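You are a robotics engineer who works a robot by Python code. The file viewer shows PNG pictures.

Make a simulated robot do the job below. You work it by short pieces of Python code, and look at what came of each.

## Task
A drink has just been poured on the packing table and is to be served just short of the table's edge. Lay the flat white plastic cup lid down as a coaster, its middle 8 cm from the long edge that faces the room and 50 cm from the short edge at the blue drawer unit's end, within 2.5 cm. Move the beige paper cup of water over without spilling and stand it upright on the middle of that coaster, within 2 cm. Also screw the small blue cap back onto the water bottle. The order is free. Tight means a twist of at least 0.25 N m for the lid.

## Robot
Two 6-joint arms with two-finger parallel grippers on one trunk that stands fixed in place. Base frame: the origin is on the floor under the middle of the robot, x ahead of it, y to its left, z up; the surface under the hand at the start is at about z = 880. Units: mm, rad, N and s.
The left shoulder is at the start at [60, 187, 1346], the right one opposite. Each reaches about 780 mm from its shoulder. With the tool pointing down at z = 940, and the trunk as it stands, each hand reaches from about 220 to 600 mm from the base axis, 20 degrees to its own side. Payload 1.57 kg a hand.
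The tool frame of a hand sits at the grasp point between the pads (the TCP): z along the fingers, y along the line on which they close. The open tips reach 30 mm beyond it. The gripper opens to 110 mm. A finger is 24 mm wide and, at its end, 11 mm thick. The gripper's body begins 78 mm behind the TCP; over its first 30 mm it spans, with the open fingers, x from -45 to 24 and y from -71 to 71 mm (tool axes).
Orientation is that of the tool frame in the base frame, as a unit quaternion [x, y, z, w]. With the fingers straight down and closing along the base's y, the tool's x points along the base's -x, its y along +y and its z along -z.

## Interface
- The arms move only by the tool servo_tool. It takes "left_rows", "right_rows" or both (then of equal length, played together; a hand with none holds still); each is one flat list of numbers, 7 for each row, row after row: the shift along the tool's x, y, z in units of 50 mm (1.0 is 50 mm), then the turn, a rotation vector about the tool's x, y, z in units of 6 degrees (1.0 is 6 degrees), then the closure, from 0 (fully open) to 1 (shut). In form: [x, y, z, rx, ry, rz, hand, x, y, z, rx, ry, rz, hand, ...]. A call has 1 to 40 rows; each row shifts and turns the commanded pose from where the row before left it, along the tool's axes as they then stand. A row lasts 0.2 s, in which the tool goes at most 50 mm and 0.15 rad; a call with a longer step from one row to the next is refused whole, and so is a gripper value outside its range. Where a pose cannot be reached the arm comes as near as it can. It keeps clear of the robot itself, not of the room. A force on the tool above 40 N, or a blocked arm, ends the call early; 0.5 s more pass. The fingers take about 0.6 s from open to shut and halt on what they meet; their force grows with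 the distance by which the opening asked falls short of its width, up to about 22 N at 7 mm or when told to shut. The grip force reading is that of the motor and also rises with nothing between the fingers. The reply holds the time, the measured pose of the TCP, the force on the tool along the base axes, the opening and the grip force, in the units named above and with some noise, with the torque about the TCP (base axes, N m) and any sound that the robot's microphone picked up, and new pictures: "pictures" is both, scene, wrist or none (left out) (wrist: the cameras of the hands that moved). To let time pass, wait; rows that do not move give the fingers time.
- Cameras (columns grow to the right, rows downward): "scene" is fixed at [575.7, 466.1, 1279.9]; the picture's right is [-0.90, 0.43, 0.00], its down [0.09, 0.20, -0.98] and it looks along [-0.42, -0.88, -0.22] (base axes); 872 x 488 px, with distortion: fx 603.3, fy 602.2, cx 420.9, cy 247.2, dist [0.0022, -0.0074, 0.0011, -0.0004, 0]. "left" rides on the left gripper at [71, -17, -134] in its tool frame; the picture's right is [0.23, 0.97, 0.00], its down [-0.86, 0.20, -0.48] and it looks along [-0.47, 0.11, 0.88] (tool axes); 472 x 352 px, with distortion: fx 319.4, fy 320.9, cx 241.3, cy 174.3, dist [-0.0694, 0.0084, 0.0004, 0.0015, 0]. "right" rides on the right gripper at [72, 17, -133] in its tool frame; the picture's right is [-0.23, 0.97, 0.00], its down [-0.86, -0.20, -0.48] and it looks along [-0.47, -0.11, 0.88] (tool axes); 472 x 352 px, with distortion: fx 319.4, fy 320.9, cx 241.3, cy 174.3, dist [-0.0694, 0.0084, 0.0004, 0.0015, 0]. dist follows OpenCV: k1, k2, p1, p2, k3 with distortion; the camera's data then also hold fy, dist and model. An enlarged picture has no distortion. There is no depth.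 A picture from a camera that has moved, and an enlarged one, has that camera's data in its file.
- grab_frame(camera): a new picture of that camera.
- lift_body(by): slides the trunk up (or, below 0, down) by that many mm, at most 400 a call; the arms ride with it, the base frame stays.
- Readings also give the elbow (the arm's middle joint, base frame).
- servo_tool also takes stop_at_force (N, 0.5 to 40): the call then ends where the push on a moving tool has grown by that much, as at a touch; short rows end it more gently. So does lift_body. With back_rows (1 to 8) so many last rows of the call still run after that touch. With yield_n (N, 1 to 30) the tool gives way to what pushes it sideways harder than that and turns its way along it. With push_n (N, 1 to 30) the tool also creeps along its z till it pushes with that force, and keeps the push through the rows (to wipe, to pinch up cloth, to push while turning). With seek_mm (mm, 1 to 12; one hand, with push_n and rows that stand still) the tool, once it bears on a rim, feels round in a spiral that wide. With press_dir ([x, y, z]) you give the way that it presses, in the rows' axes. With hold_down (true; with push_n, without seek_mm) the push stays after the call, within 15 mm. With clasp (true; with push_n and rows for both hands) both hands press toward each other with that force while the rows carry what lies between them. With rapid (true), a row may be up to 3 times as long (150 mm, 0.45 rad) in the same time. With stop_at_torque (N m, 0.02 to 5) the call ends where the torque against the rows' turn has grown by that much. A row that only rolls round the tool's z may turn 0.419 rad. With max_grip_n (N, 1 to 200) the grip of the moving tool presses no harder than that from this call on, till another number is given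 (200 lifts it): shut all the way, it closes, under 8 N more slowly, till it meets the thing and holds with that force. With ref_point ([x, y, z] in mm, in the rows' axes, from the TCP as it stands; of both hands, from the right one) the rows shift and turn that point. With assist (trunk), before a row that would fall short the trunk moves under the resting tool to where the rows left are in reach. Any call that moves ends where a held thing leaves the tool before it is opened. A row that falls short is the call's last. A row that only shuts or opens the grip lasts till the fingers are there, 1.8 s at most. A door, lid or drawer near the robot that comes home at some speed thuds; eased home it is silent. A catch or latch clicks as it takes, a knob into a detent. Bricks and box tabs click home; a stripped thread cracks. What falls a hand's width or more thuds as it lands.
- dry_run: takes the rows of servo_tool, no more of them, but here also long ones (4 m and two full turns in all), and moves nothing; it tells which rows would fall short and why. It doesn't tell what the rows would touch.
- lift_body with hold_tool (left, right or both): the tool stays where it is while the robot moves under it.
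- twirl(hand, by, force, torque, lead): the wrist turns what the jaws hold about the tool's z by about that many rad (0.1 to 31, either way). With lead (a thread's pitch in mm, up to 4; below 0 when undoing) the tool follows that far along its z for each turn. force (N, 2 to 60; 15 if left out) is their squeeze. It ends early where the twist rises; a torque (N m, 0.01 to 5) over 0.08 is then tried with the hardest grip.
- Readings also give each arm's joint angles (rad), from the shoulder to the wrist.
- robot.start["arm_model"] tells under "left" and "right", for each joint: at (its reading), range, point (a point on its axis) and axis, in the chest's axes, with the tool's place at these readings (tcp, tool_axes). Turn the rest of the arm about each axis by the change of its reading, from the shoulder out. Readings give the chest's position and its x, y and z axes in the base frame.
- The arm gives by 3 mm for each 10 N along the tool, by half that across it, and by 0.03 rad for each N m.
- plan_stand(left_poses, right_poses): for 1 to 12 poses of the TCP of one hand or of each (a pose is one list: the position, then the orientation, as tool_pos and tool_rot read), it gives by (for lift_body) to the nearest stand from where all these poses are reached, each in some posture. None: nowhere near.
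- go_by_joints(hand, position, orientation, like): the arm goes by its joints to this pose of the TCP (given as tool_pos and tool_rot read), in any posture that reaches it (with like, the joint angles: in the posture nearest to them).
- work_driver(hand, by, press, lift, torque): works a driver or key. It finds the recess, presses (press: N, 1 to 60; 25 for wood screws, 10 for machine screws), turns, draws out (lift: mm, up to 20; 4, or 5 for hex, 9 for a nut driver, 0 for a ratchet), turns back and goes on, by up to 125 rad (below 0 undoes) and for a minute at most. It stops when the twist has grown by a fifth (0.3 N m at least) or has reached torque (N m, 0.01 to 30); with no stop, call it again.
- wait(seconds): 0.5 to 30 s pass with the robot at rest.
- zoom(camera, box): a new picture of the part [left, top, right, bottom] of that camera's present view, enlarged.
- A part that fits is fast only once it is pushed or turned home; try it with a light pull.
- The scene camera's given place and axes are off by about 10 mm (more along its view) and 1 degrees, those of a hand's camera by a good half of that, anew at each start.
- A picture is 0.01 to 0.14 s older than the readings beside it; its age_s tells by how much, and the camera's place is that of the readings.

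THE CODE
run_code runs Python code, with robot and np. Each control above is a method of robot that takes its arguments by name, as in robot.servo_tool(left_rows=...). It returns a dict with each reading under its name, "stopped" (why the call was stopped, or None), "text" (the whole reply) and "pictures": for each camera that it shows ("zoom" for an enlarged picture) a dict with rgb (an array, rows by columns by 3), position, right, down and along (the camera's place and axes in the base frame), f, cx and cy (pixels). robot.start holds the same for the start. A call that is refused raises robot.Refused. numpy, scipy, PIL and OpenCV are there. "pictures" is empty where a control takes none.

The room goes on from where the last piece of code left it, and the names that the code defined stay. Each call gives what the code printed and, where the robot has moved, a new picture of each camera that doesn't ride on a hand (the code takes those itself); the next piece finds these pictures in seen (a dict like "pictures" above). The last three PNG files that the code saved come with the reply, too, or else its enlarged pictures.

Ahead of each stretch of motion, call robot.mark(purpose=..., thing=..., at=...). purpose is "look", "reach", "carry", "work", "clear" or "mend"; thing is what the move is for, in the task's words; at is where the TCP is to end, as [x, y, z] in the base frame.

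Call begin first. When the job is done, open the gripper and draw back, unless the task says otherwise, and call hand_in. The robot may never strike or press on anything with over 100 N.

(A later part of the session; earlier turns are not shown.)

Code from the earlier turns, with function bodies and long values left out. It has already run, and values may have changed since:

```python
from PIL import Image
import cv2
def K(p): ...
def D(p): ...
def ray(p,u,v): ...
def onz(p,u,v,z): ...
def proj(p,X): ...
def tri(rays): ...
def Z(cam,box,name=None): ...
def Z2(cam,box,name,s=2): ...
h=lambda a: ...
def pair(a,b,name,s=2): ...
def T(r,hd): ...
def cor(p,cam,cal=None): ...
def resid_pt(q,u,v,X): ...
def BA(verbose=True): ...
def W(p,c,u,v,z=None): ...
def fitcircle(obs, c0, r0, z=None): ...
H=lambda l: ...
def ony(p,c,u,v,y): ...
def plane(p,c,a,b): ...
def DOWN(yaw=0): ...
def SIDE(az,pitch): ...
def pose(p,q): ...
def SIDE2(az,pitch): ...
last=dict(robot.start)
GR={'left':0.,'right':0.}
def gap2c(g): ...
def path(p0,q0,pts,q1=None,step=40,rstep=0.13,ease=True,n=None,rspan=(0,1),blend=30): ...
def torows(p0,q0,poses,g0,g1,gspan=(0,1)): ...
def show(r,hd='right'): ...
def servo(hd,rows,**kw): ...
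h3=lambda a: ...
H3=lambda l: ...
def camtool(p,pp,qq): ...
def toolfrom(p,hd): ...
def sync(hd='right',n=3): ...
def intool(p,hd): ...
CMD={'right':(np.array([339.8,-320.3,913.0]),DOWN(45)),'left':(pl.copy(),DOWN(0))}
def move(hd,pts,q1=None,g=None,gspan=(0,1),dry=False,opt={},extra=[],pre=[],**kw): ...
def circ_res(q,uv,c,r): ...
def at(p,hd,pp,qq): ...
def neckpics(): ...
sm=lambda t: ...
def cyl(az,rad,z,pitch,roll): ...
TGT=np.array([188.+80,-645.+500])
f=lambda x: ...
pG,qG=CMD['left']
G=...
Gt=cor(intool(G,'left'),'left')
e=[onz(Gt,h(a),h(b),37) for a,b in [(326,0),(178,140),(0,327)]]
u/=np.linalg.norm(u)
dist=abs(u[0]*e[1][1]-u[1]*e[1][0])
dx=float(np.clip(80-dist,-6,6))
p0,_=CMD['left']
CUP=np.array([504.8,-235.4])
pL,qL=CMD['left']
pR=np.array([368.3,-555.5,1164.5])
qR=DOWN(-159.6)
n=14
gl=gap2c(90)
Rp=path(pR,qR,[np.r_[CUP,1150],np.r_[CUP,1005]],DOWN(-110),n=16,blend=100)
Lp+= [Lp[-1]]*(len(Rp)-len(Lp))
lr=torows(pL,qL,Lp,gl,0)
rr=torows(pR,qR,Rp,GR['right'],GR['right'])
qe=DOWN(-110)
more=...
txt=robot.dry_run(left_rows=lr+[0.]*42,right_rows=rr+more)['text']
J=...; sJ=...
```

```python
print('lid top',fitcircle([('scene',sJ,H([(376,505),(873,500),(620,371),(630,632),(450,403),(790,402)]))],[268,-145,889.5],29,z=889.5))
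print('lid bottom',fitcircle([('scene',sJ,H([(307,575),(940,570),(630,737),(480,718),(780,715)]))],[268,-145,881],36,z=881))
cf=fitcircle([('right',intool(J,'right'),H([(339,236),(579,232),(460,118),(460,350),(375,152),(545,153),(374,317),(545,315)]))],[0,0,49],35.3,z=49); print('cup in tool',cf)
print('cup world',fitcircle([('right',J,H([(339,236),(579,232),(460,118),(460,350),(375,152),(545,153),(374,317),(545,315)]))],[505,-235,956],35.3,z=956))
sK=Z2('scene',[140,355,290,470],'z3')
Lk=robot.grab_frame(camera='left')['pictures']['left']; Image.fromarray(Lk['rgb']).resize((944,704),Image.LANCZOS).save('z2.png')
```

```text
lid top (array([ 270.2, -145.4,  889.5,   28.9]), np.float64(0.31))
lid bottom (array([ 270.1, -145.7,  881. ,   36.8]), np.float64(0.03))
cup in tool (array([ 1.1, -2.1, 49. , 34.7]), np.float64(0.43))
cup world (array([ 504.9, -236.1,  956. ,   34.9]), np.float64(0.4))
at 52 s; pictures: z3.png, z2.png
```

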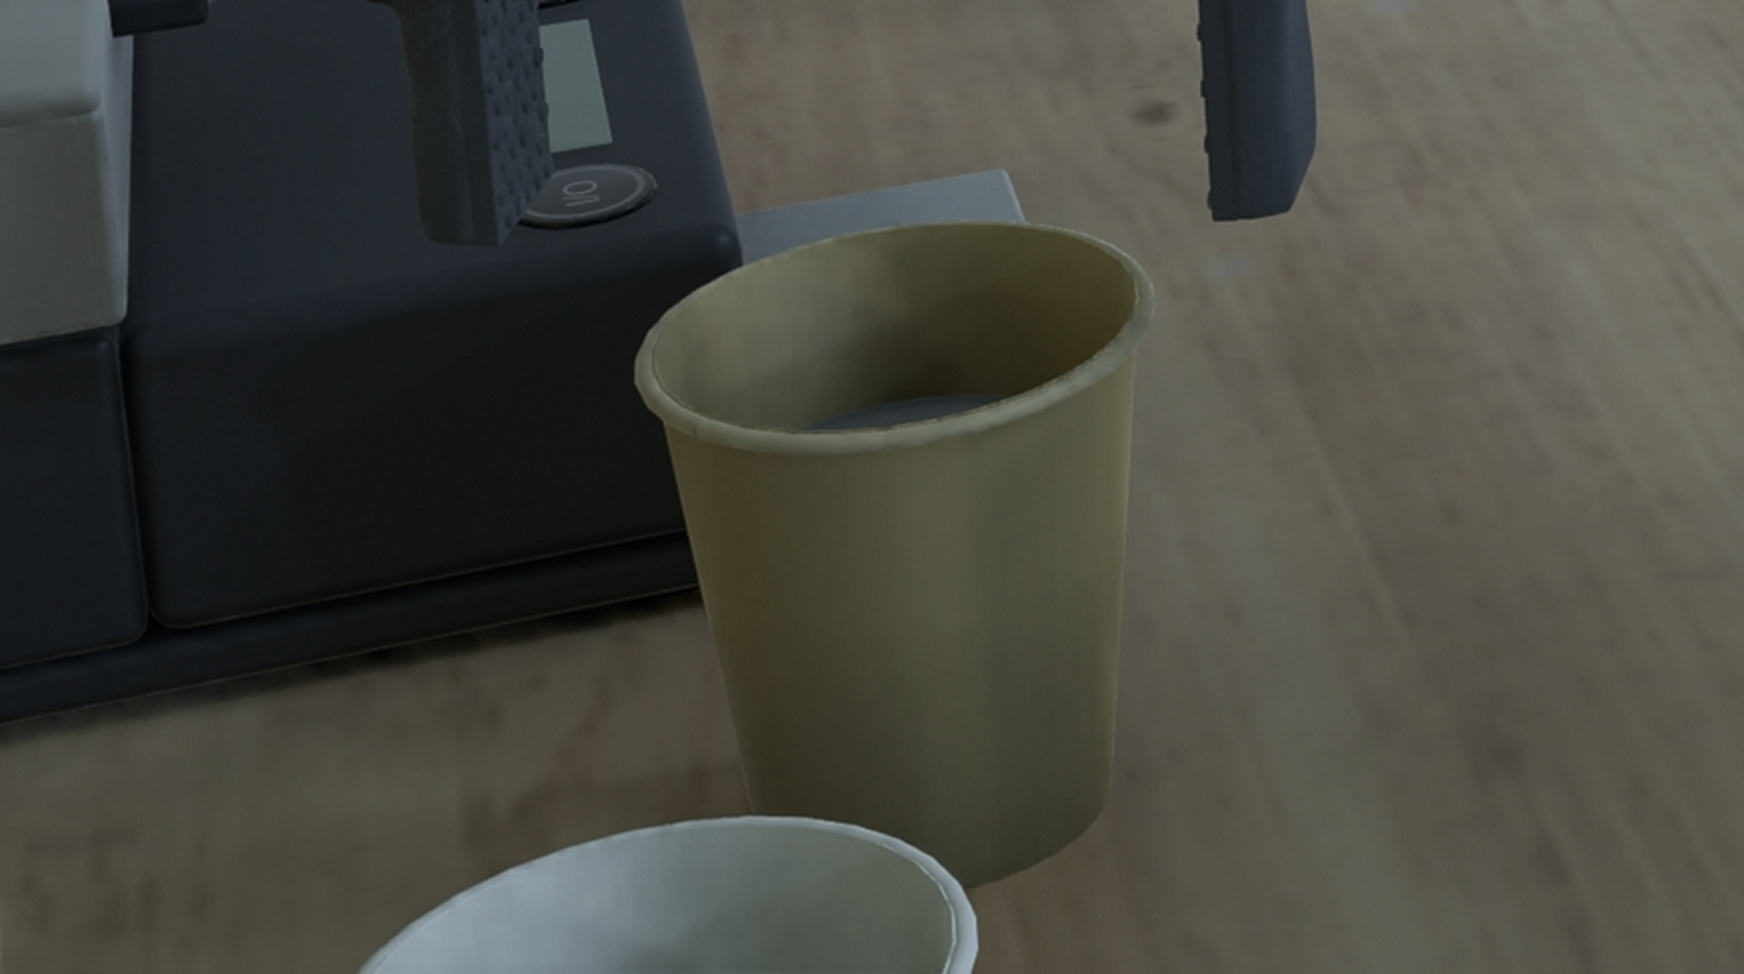

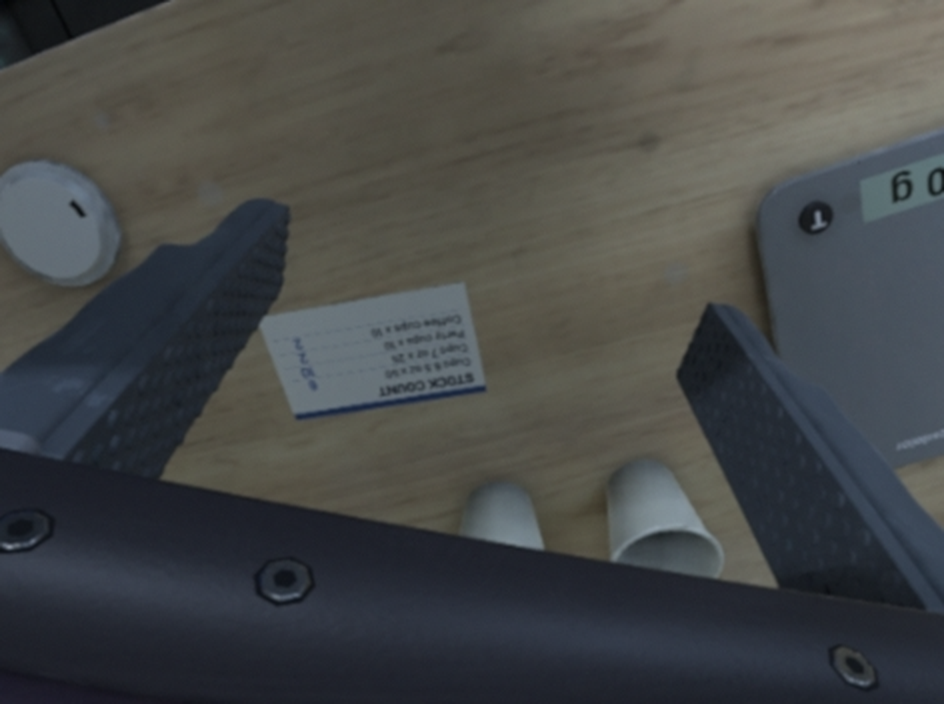

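```python
pR,qR=CMD['right']; tgt=pR+qR.apply([0.9,-2.1,49])
r=move('right',[tgt],g=gap2c(82),gspan=(0.4,1),n=6)
r=servo('right',[0,0,0,0,0,0,1.0],max_grip_n=4)
sK=Z2('scene',[140,355,290,470],'z3')
J=robot.grab_frame(camera='right')['pictures']['right']; Image.fromarray(J['rgb']).resize((944,704),Image.LANCZOS).save('z2.png')
```

```text
t 53.4 stopped None ('tool_pos', [504.4, -235.0, 955.6]) ('tool_rot', [0.822, 0.57, -0.002, 0.0]) ('contact_force', [0.1, 0.1, 0.3]) ('ft_torque', [0.03, 0.03, -0.01]) ('finger_gap', 83.4) ('grip_force', 0.0) ('joint angles', [0.105, 1.286, 0.0, 1.292, -0.005, 0.567, 1.827]) []
t 54.9 stopped None ('tool_pos', [504.7, -234.9, 955.7]) ('tool_rot', [0.822, 0.57, -0.002, 0.0]) ('contact_force', [0.0, -0.8, -0.1]) ('ft_torque', [-0.04, -0.02, 0.0]) ('finger_gap', 64.5) ('grip_force', 3.1) ('joint angles', [0.103, 1.285, 0.0, 1.292, -0.005, 0.565, 1.829]) []
at 55 s; pictures: scene, z3.png, z2.png
```

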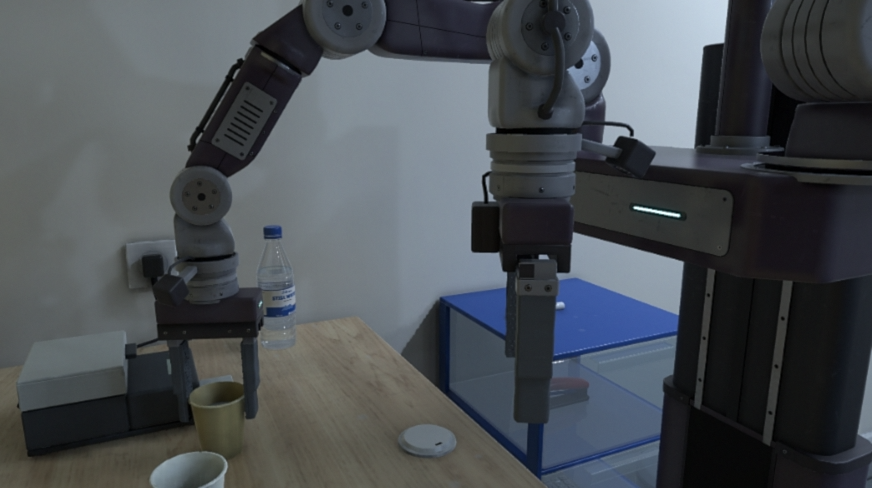

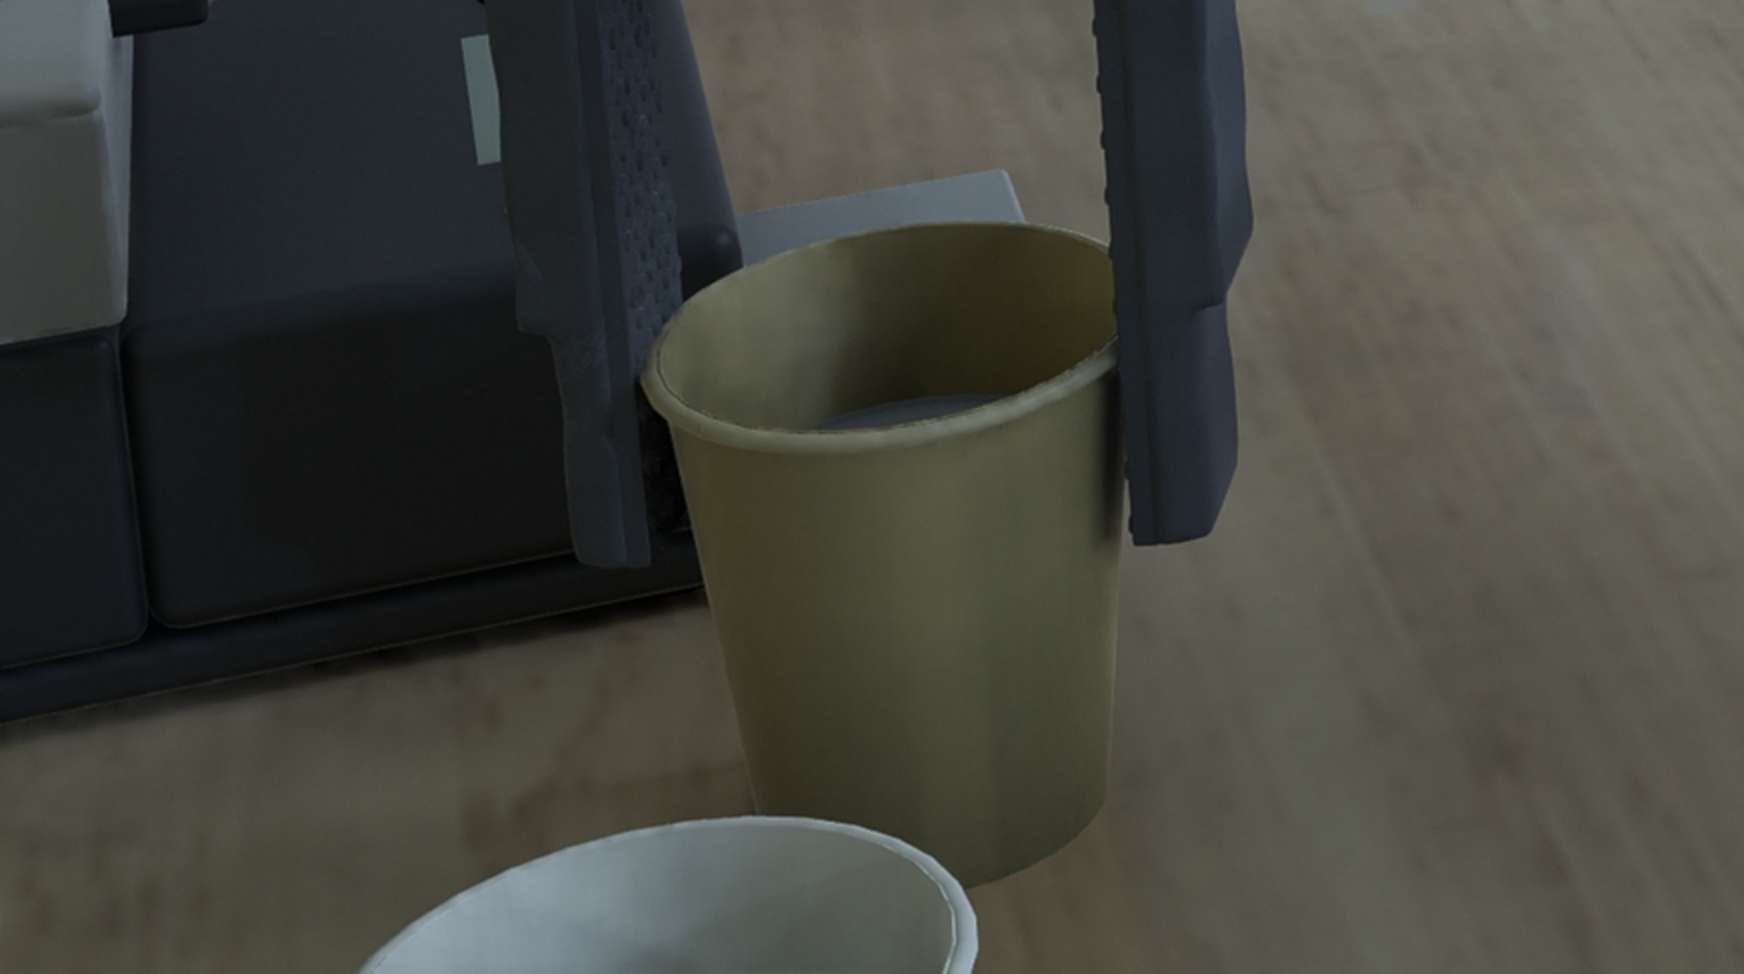

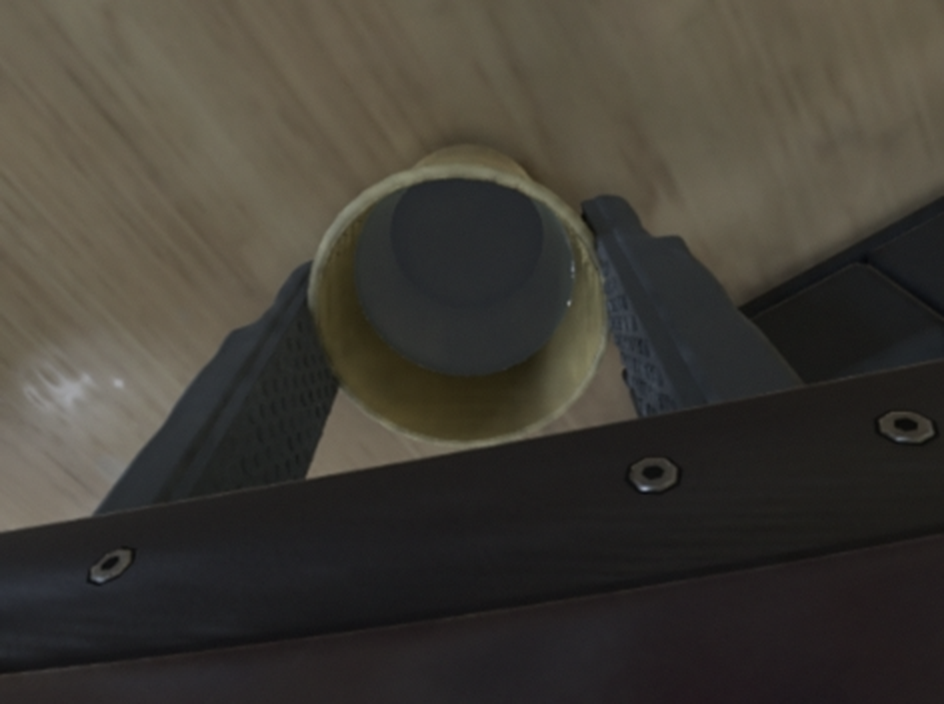

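```python
COAST=np.array([270.1,-145.5])
pC,qC=CMD['right']; dC=np.r_[COAST-CUP,0]
robot.mark(purpose='carry',thing='beige paper cup of water',at=[270,-145.5,964])
r=move('right',[pC+[0,0,24]],n=5)
sK=Z2('scene',[140,340,290,455],'z3')
move('right',[pC+dC+[0,0,24],pC+dC+[0,0,17]],dry=True,n=20)
```

```text
t 56.6 stopped None ('tool_pos', [503.6, -235.1, 980.8]) ('tool_rot', [0.822, 0.57, -0.002, -0.002]) ('contact_force', [0.0, 0.0, -0.8]) ('ft_torque', [0.03, 0.01, 0.02]) ('finger_gap', 59.9) ('grip_force', 3.2) ('joint angles', [0.105, 1.213, 0.0, 1.344, -0.003, 0.588, 1.826]) []
20 every row is in reach
at 57 s; pictures: scene, z3.png
```

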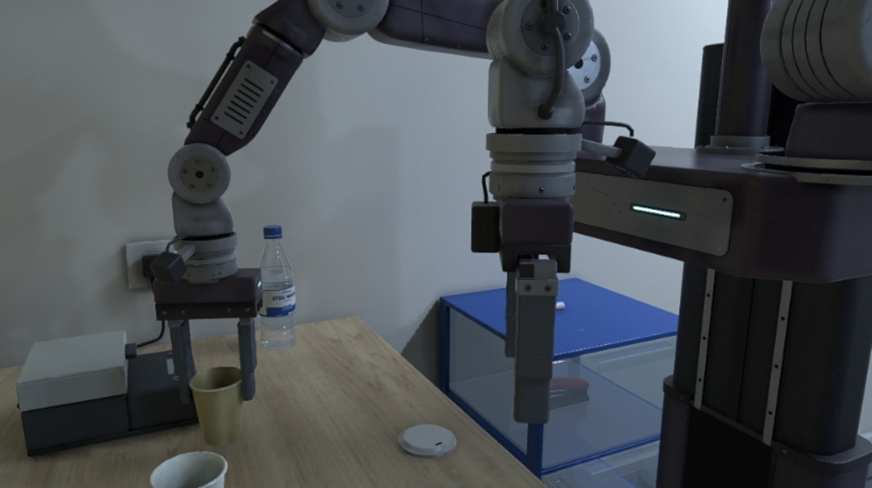

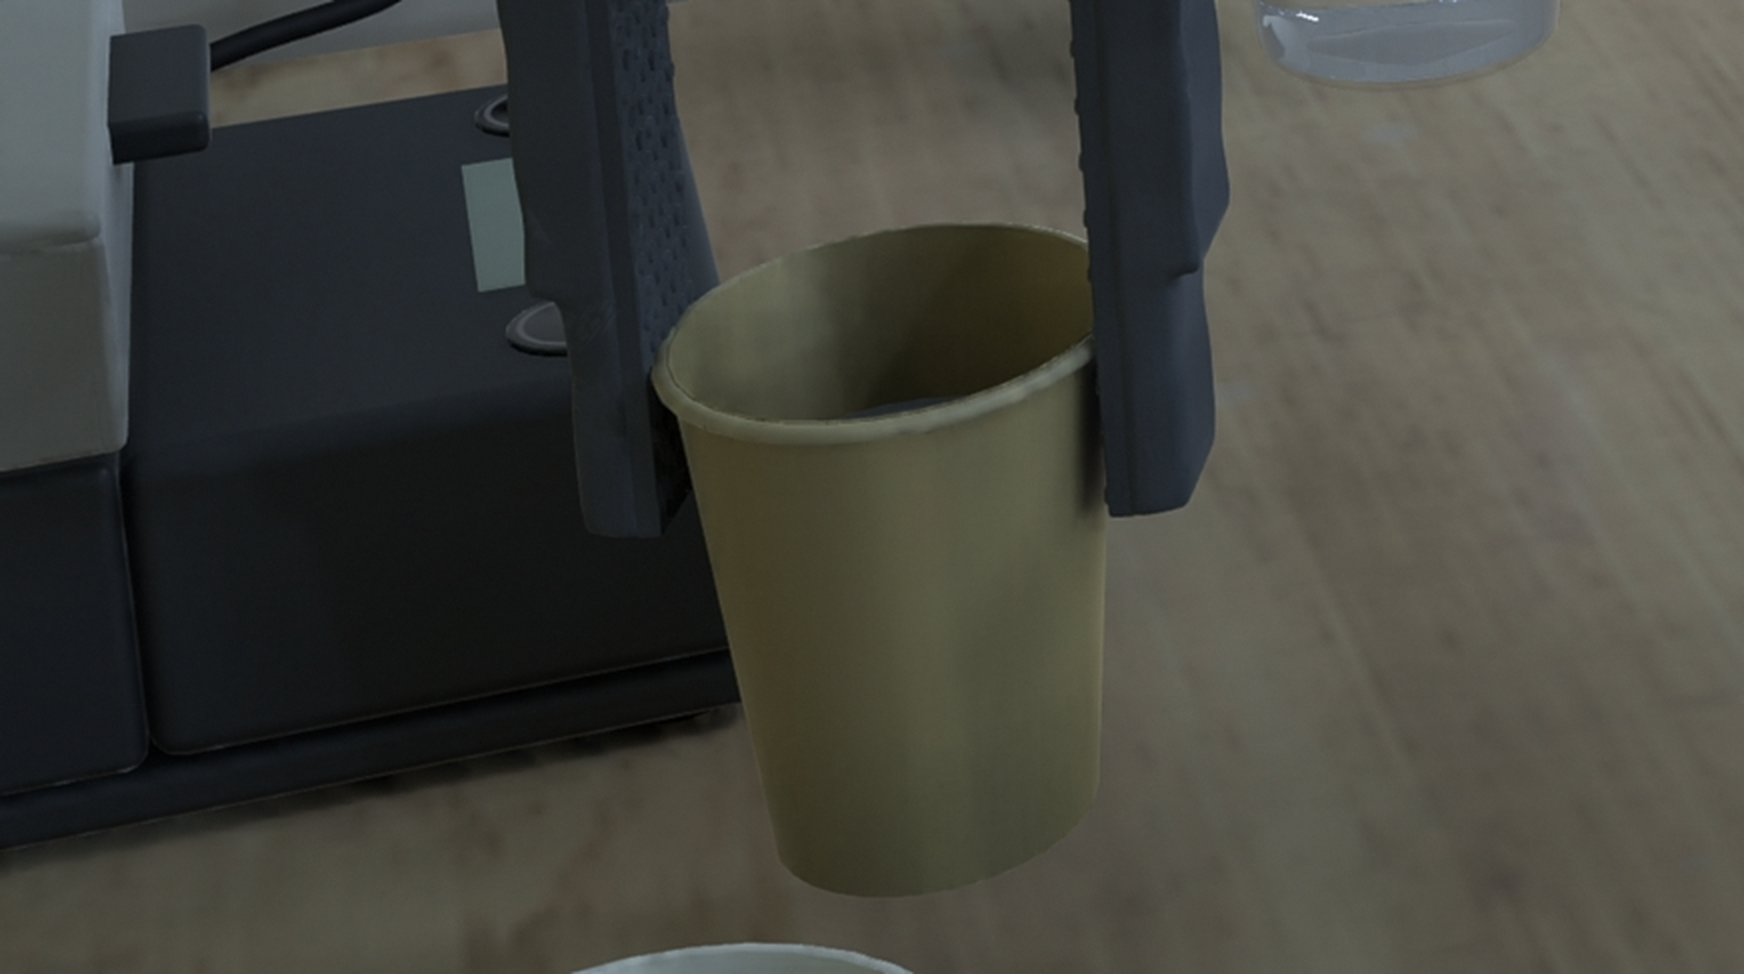

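```python
r=robot.wait(seconds=0.5); last.update(r); show(r)
sK2=Z2('scene',[140,340,290,455],'z3')
def shift(a,b,box):
    x0,y0,x1,y1=box; ga=cv2.cvtColor(a['rgb'],cv2.COLOR_RGB2GRAY); gb=cv2.cvtColor(b['rgb'],cv2.COLOR_RGB2GRAY)
    m=cv2.matchTemplate(gb[y0-20:y1+20,x0-20:x1+20],ga[y0:y1,x0:x1],cv2.TM_CCOEFF_NORMED); _,v,_,l=cv2.minMaxLoc(m); return l[0]-20,l[1]-20,v
print('rim',shift(sK,sK2,(360,190,500,235)),'finger',shift(sK,sK2,(555,235,620,275)))
J=robot.grab_frame(camera='right')['pictures']['right']; Image.fromarray(J['rgb']).resize((944,704),Image.LANCZOS).save('z2.png')
```

```text
t 57.1 stopped None ('tool_pos', [503.6, -235.1, 981.1]) ('tool_rot', [0.822, 0.57, -0.002, -0.002]) ('contact_force', [0.8, 0.4, -0.7]) ('ft_torque', [-0.02, 0.01, 0.01]) ('finger_gap', 59.2) ('grip_force', 2.9) ('joint angles', [0.105, 1.213, 0.0, 1.342, -0.002, 0.592, 1.824]) []
rim (-1, 1, 0.9896783232688904) finger (-1, 0, 0.9973875880241394)
at 57 s; pictures: scene, z3.png, z2.png
```

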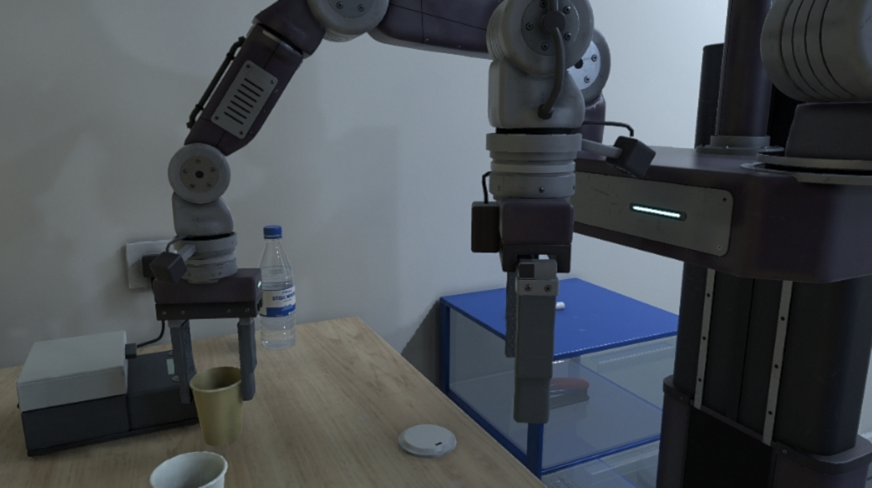

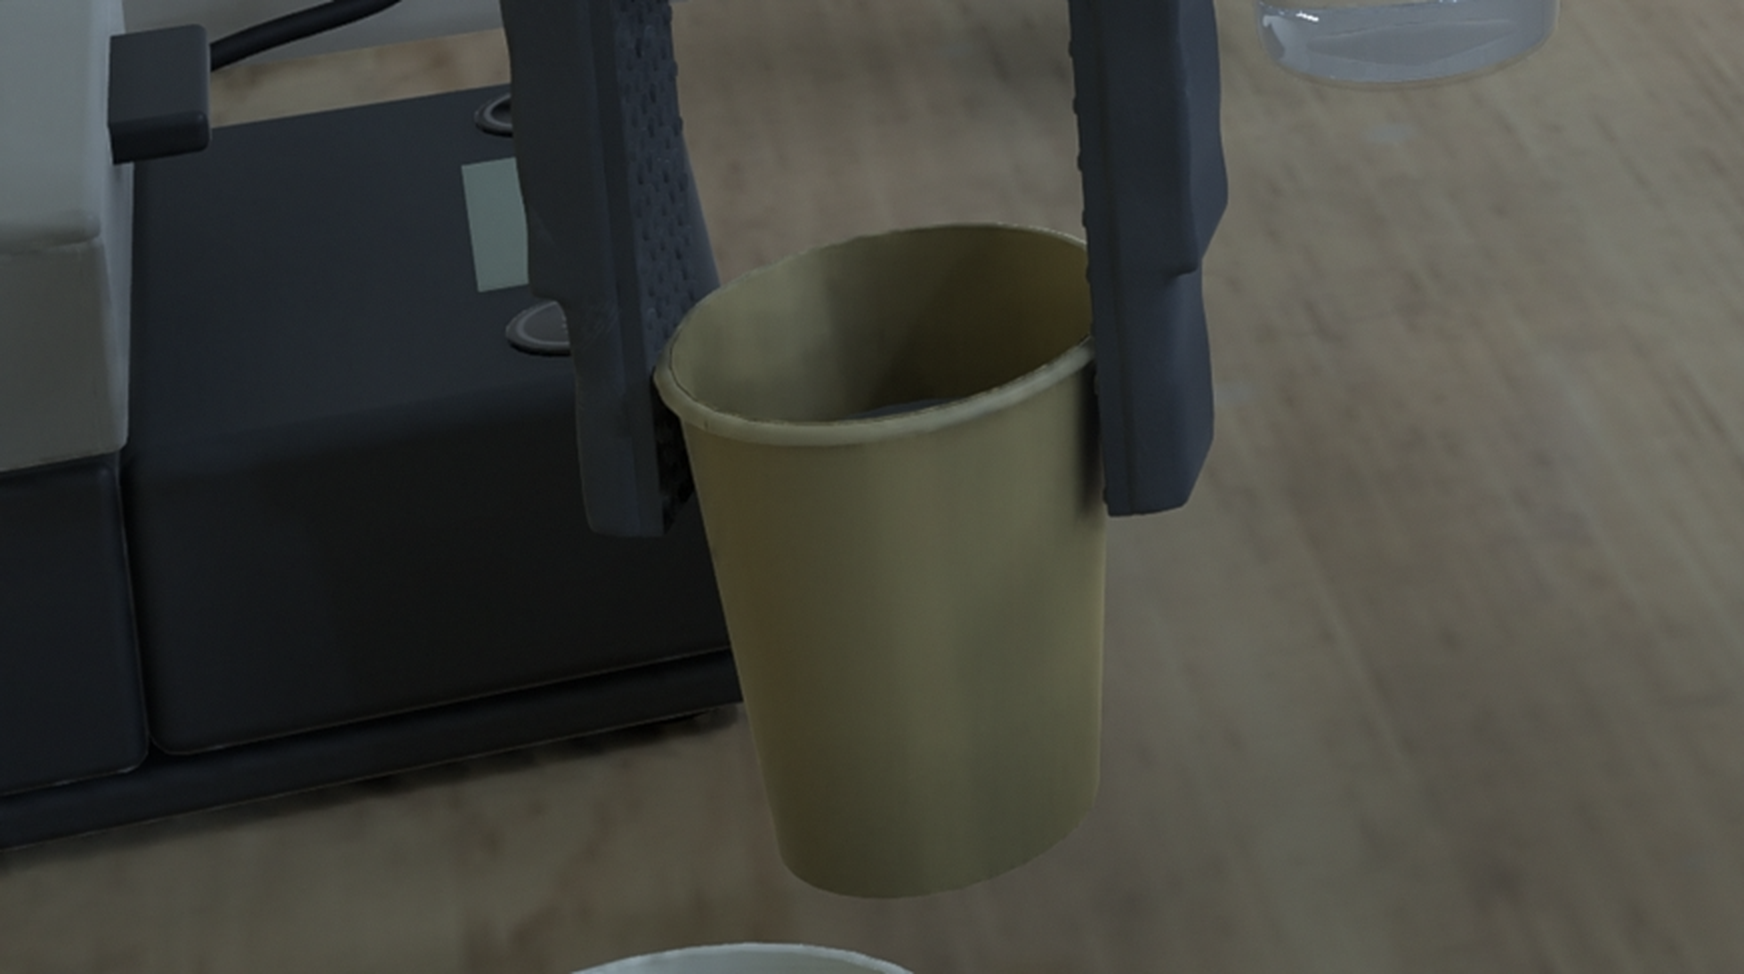

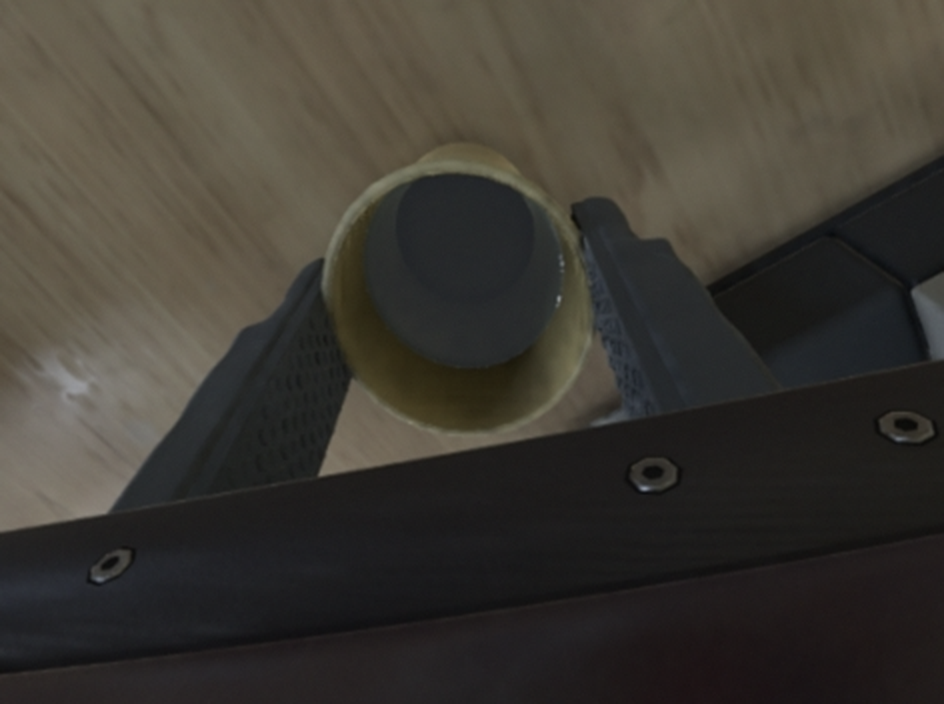

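```python
r=move('right',[pC+dC*0.6+[0,0,30],pC+dC+[0,0,25]],n=15,blend=90)
sM=Z2('scene',[360,345,500,470],'z3')
J=robot.grab_frame(camera='right')['pictures']['right']; Image.fromarray(J['rgb']).resize((944,704),Image.LANCZOS).save('z2.png')
Lm=Z2('left',[0,50,110,170],'z1')
```

```text
t 60.6 stopped None ('tool_pos', [270.3, -144.3, 981.6]) ('tool_rot', [0.822, 0.57, -0.002, -0.002]) ('contact_force', [-0.4, 1.0, -1.2]) ('ft_torque', [-0.02, 0.0, -0.01]) ('finger_gap', 58.4) ('grip_force', 2.1) ('joint angles', [-0.202, 0.99, 0.0, 2.45, -0.002, -0.293, 2.133]) []
at 61 s; pictures: scene, z3.png, z2.png, z1.png
```

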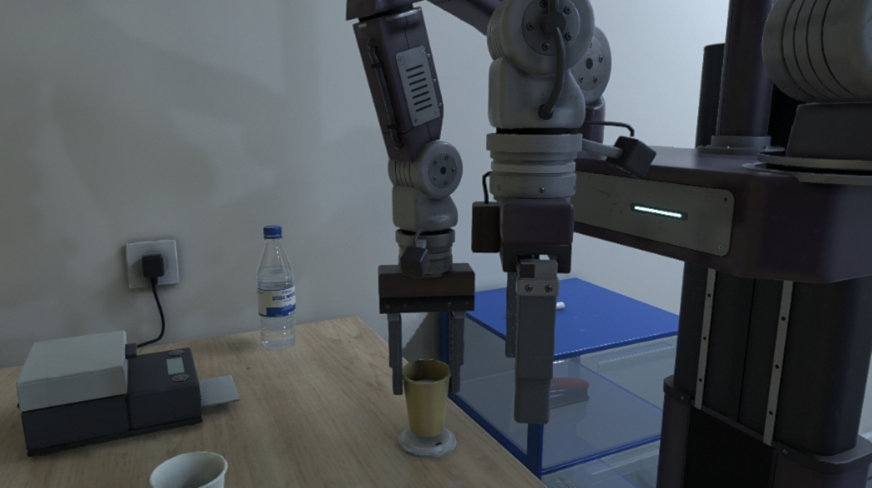

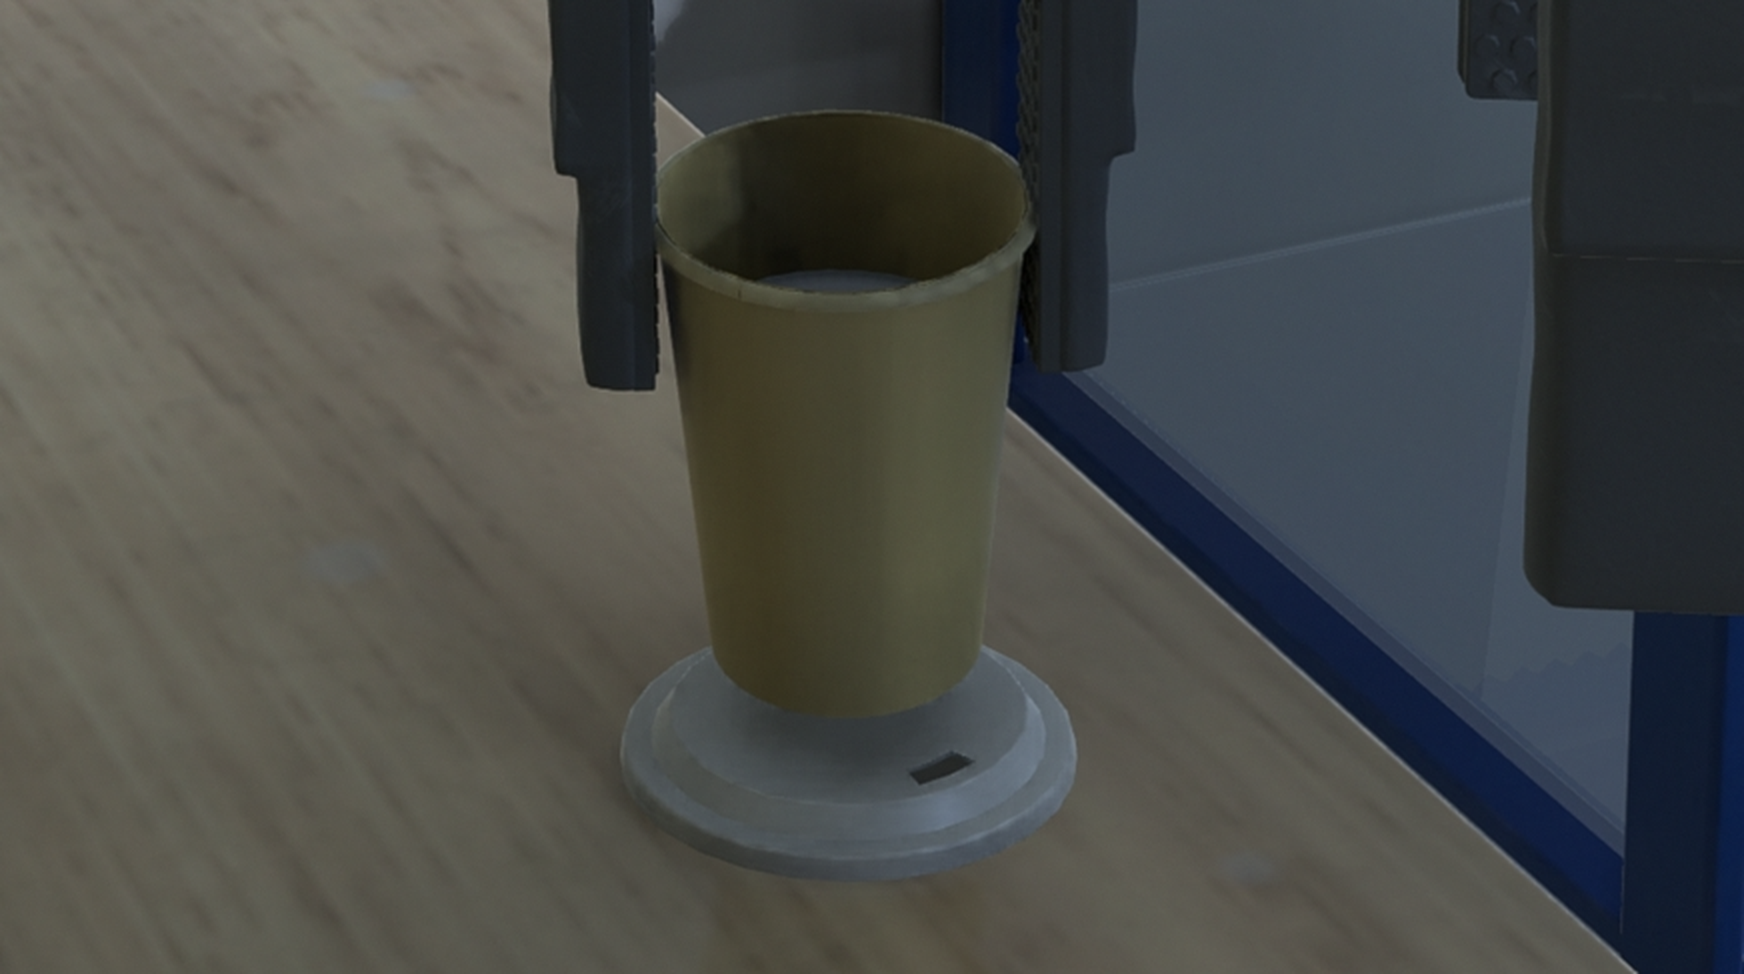

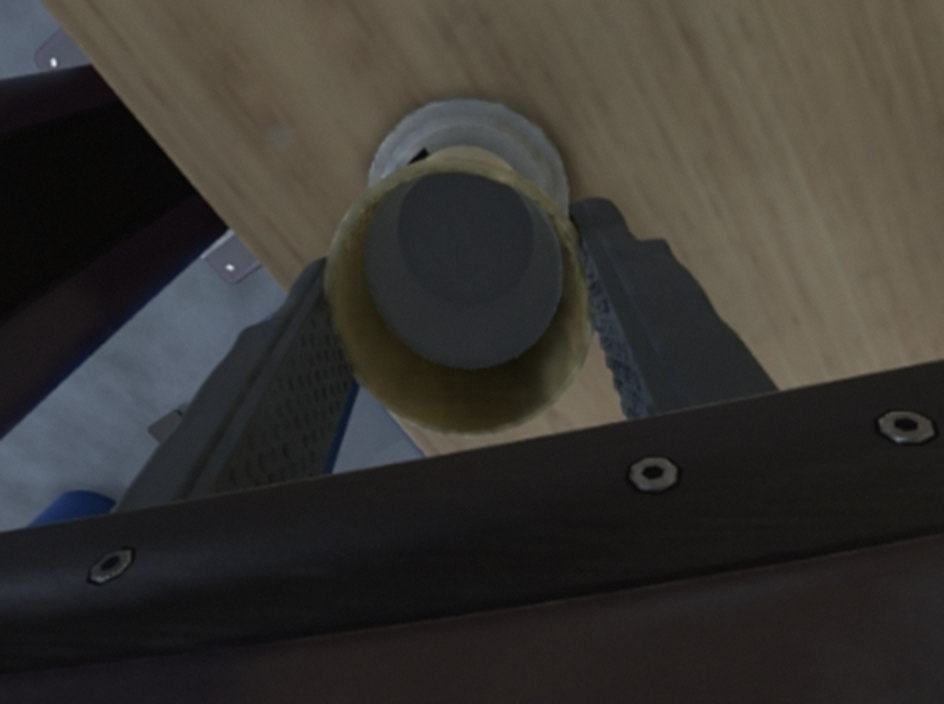

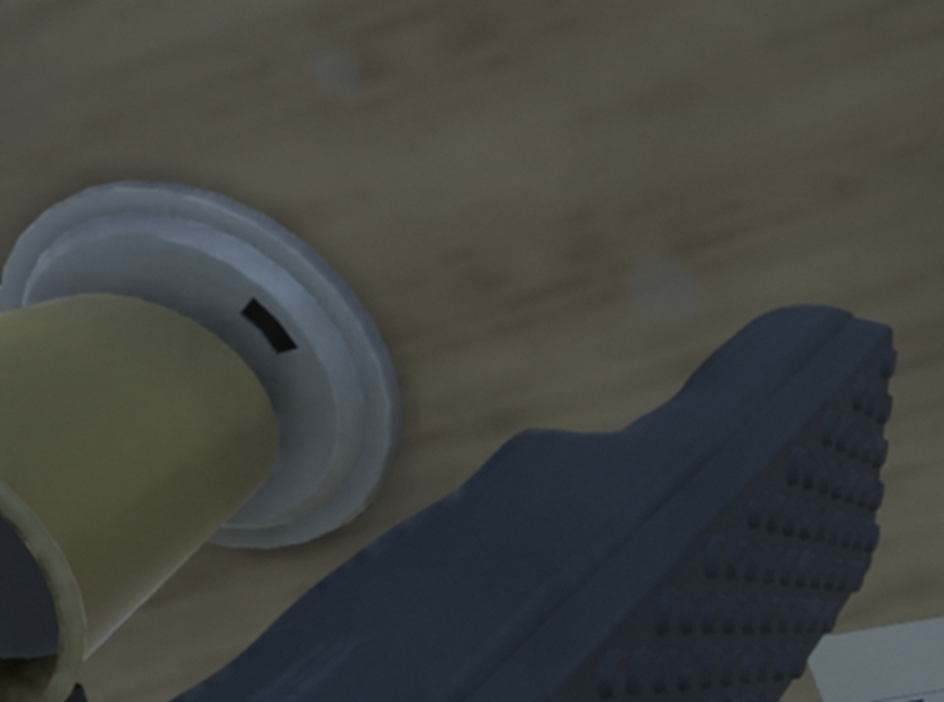

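```python
p0,_=CMD['right']
r=move('right',[p0+[0,0,-12.8]],n=6,opt=dict(stop_at_force=4))
sM=Z2('scene',[360,345,500,470],'z3')
Lm=Z2('left',[0,50,110,170],'z1')
```

```text
t 62.1 stopped None ('tool_pos', [270.4, -144.2, 968.9]) ('tool_rot', [0.822, 0.569, -0.003, -0.001]) ('contact_force', [0.2, -0.1, 0.1]) ('ft_torque', [0.0, -0.03, 0.02]) ('finger_gap', 58.4) ('grip_force', 2.2) ('joint angles', [-0.208, 1.042, 0.0, 2.423, 0.0, -0.319, 2.135]) []
at 62 s; pictures: scene, z3.png, z1.png
```

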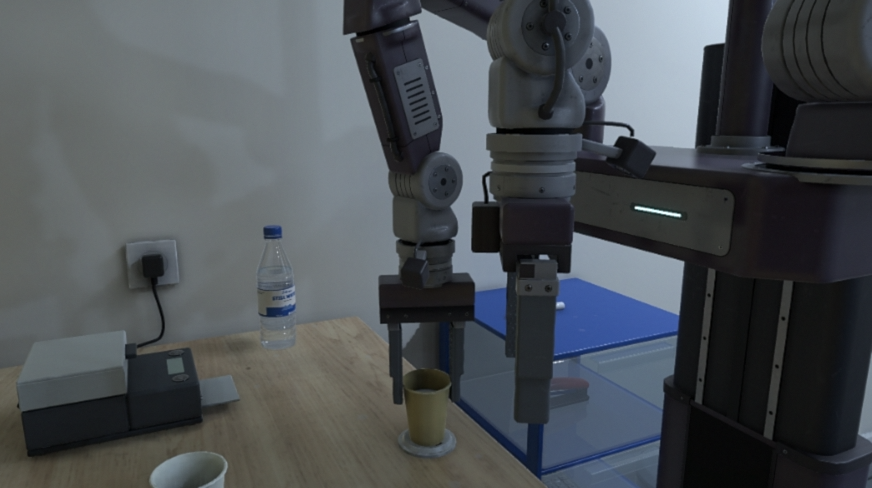

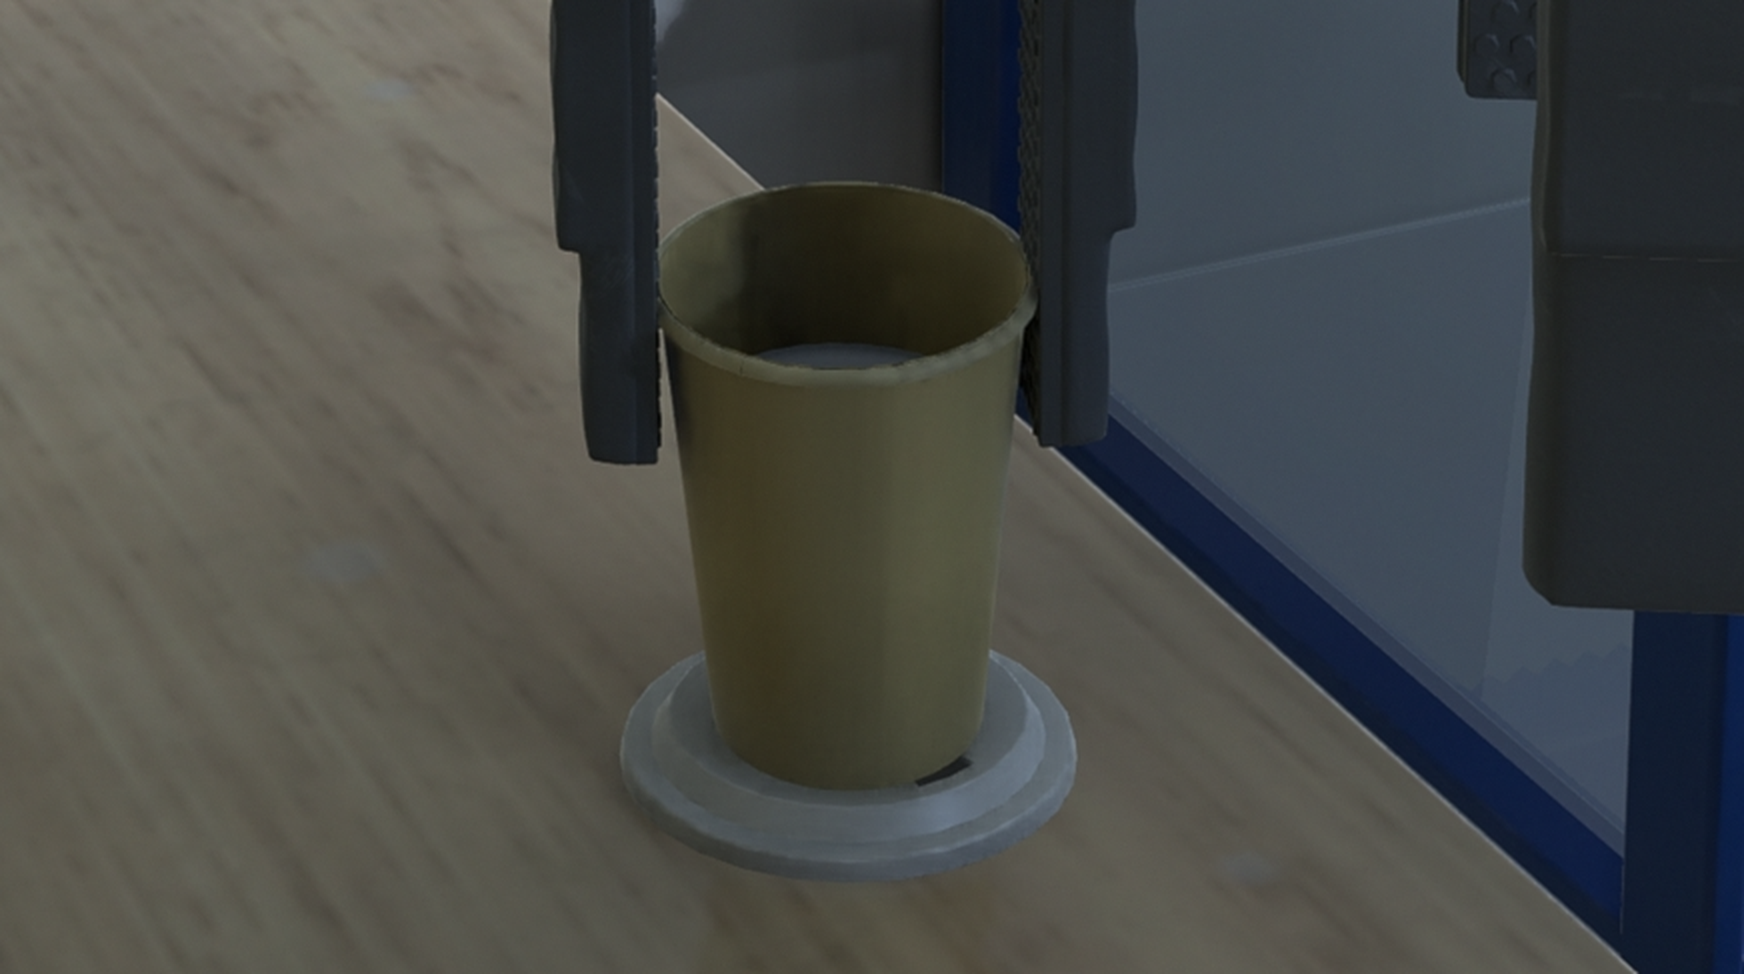

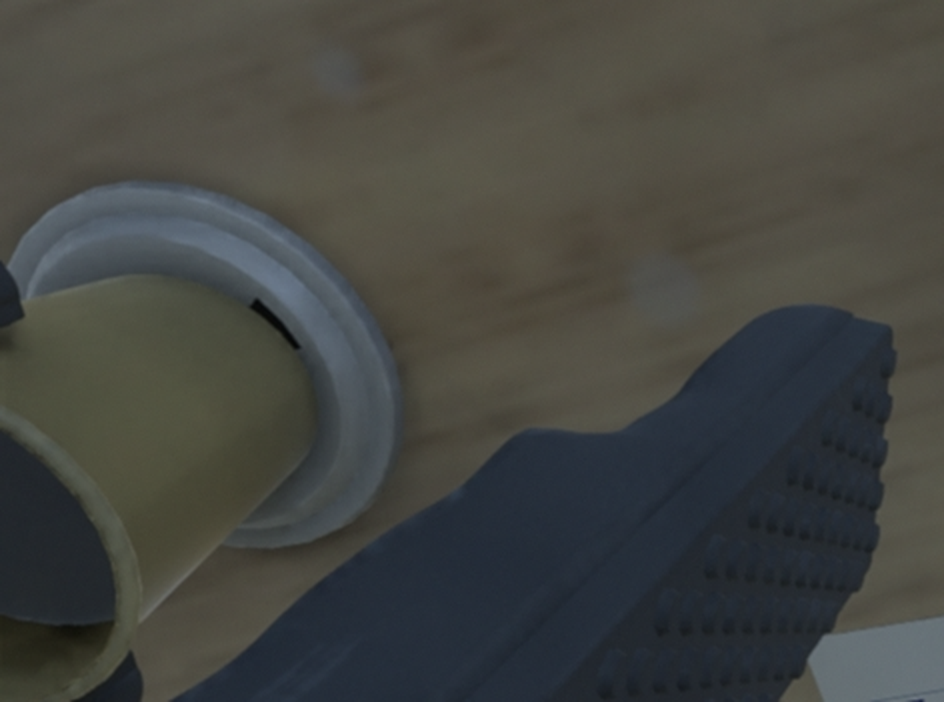

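```python
p0,_=CMD['right']
pre=[0,0,0.5/50,0,0,0,gap2c(64)]+[0,0,0,0,0,0,gap2c(72)]+[0,0,0,0,0,0,0.]
pts=[p0+[8,-2,47],np.array([350,-215,1110.])]
p_,q_=CMD['right']; rows=pre+torows(p_,q_,path(p_,q_,pts,None,n=10,blend=12),0,0)
txt=robot.dry_run(right_rows=rows)['text']; print(txt)
if txt.startswith('every row'):
    robot.mark(purpose='clear',thing='beige paper cup of water',at=[350,-215,1110])
    r=move('right',pts,pre=pre,n=10,blend=12)
    sN=Z2('scene',[360,345,500,470],'z3')
    Ln=robot.grab_frame(camera='left')['pictures']['left']; Rn=robot.grab_frame(camera='right')['pictures']['right']
    Image.fromarray(np.hstack([Ln['rgb'],Rn['rgb']])).resize((1888,704),Image.LANCZOS).save('z2.png')
    neckpics()
```

```text
every row is in reach
t 65.7 stopped None ('tool_pos', [351.2, -215.5, 1110.5]) ('tool_rot', [0.821, 0.572, -0.002, 0.0]) ('contact_force', [0.7, -0.7, -0.1]) ('ft_torque', [0.0, 0.03, 0.0]) ('finger_gap', 110.3) ('grip_force', 0.1) ('joint angles', [0.094, 0.524, 0.0, 2.253, -0.007, 0.367, 1.836]) []
at 66 s; pictures: scene, z3.png, z2.png, z1.png
```

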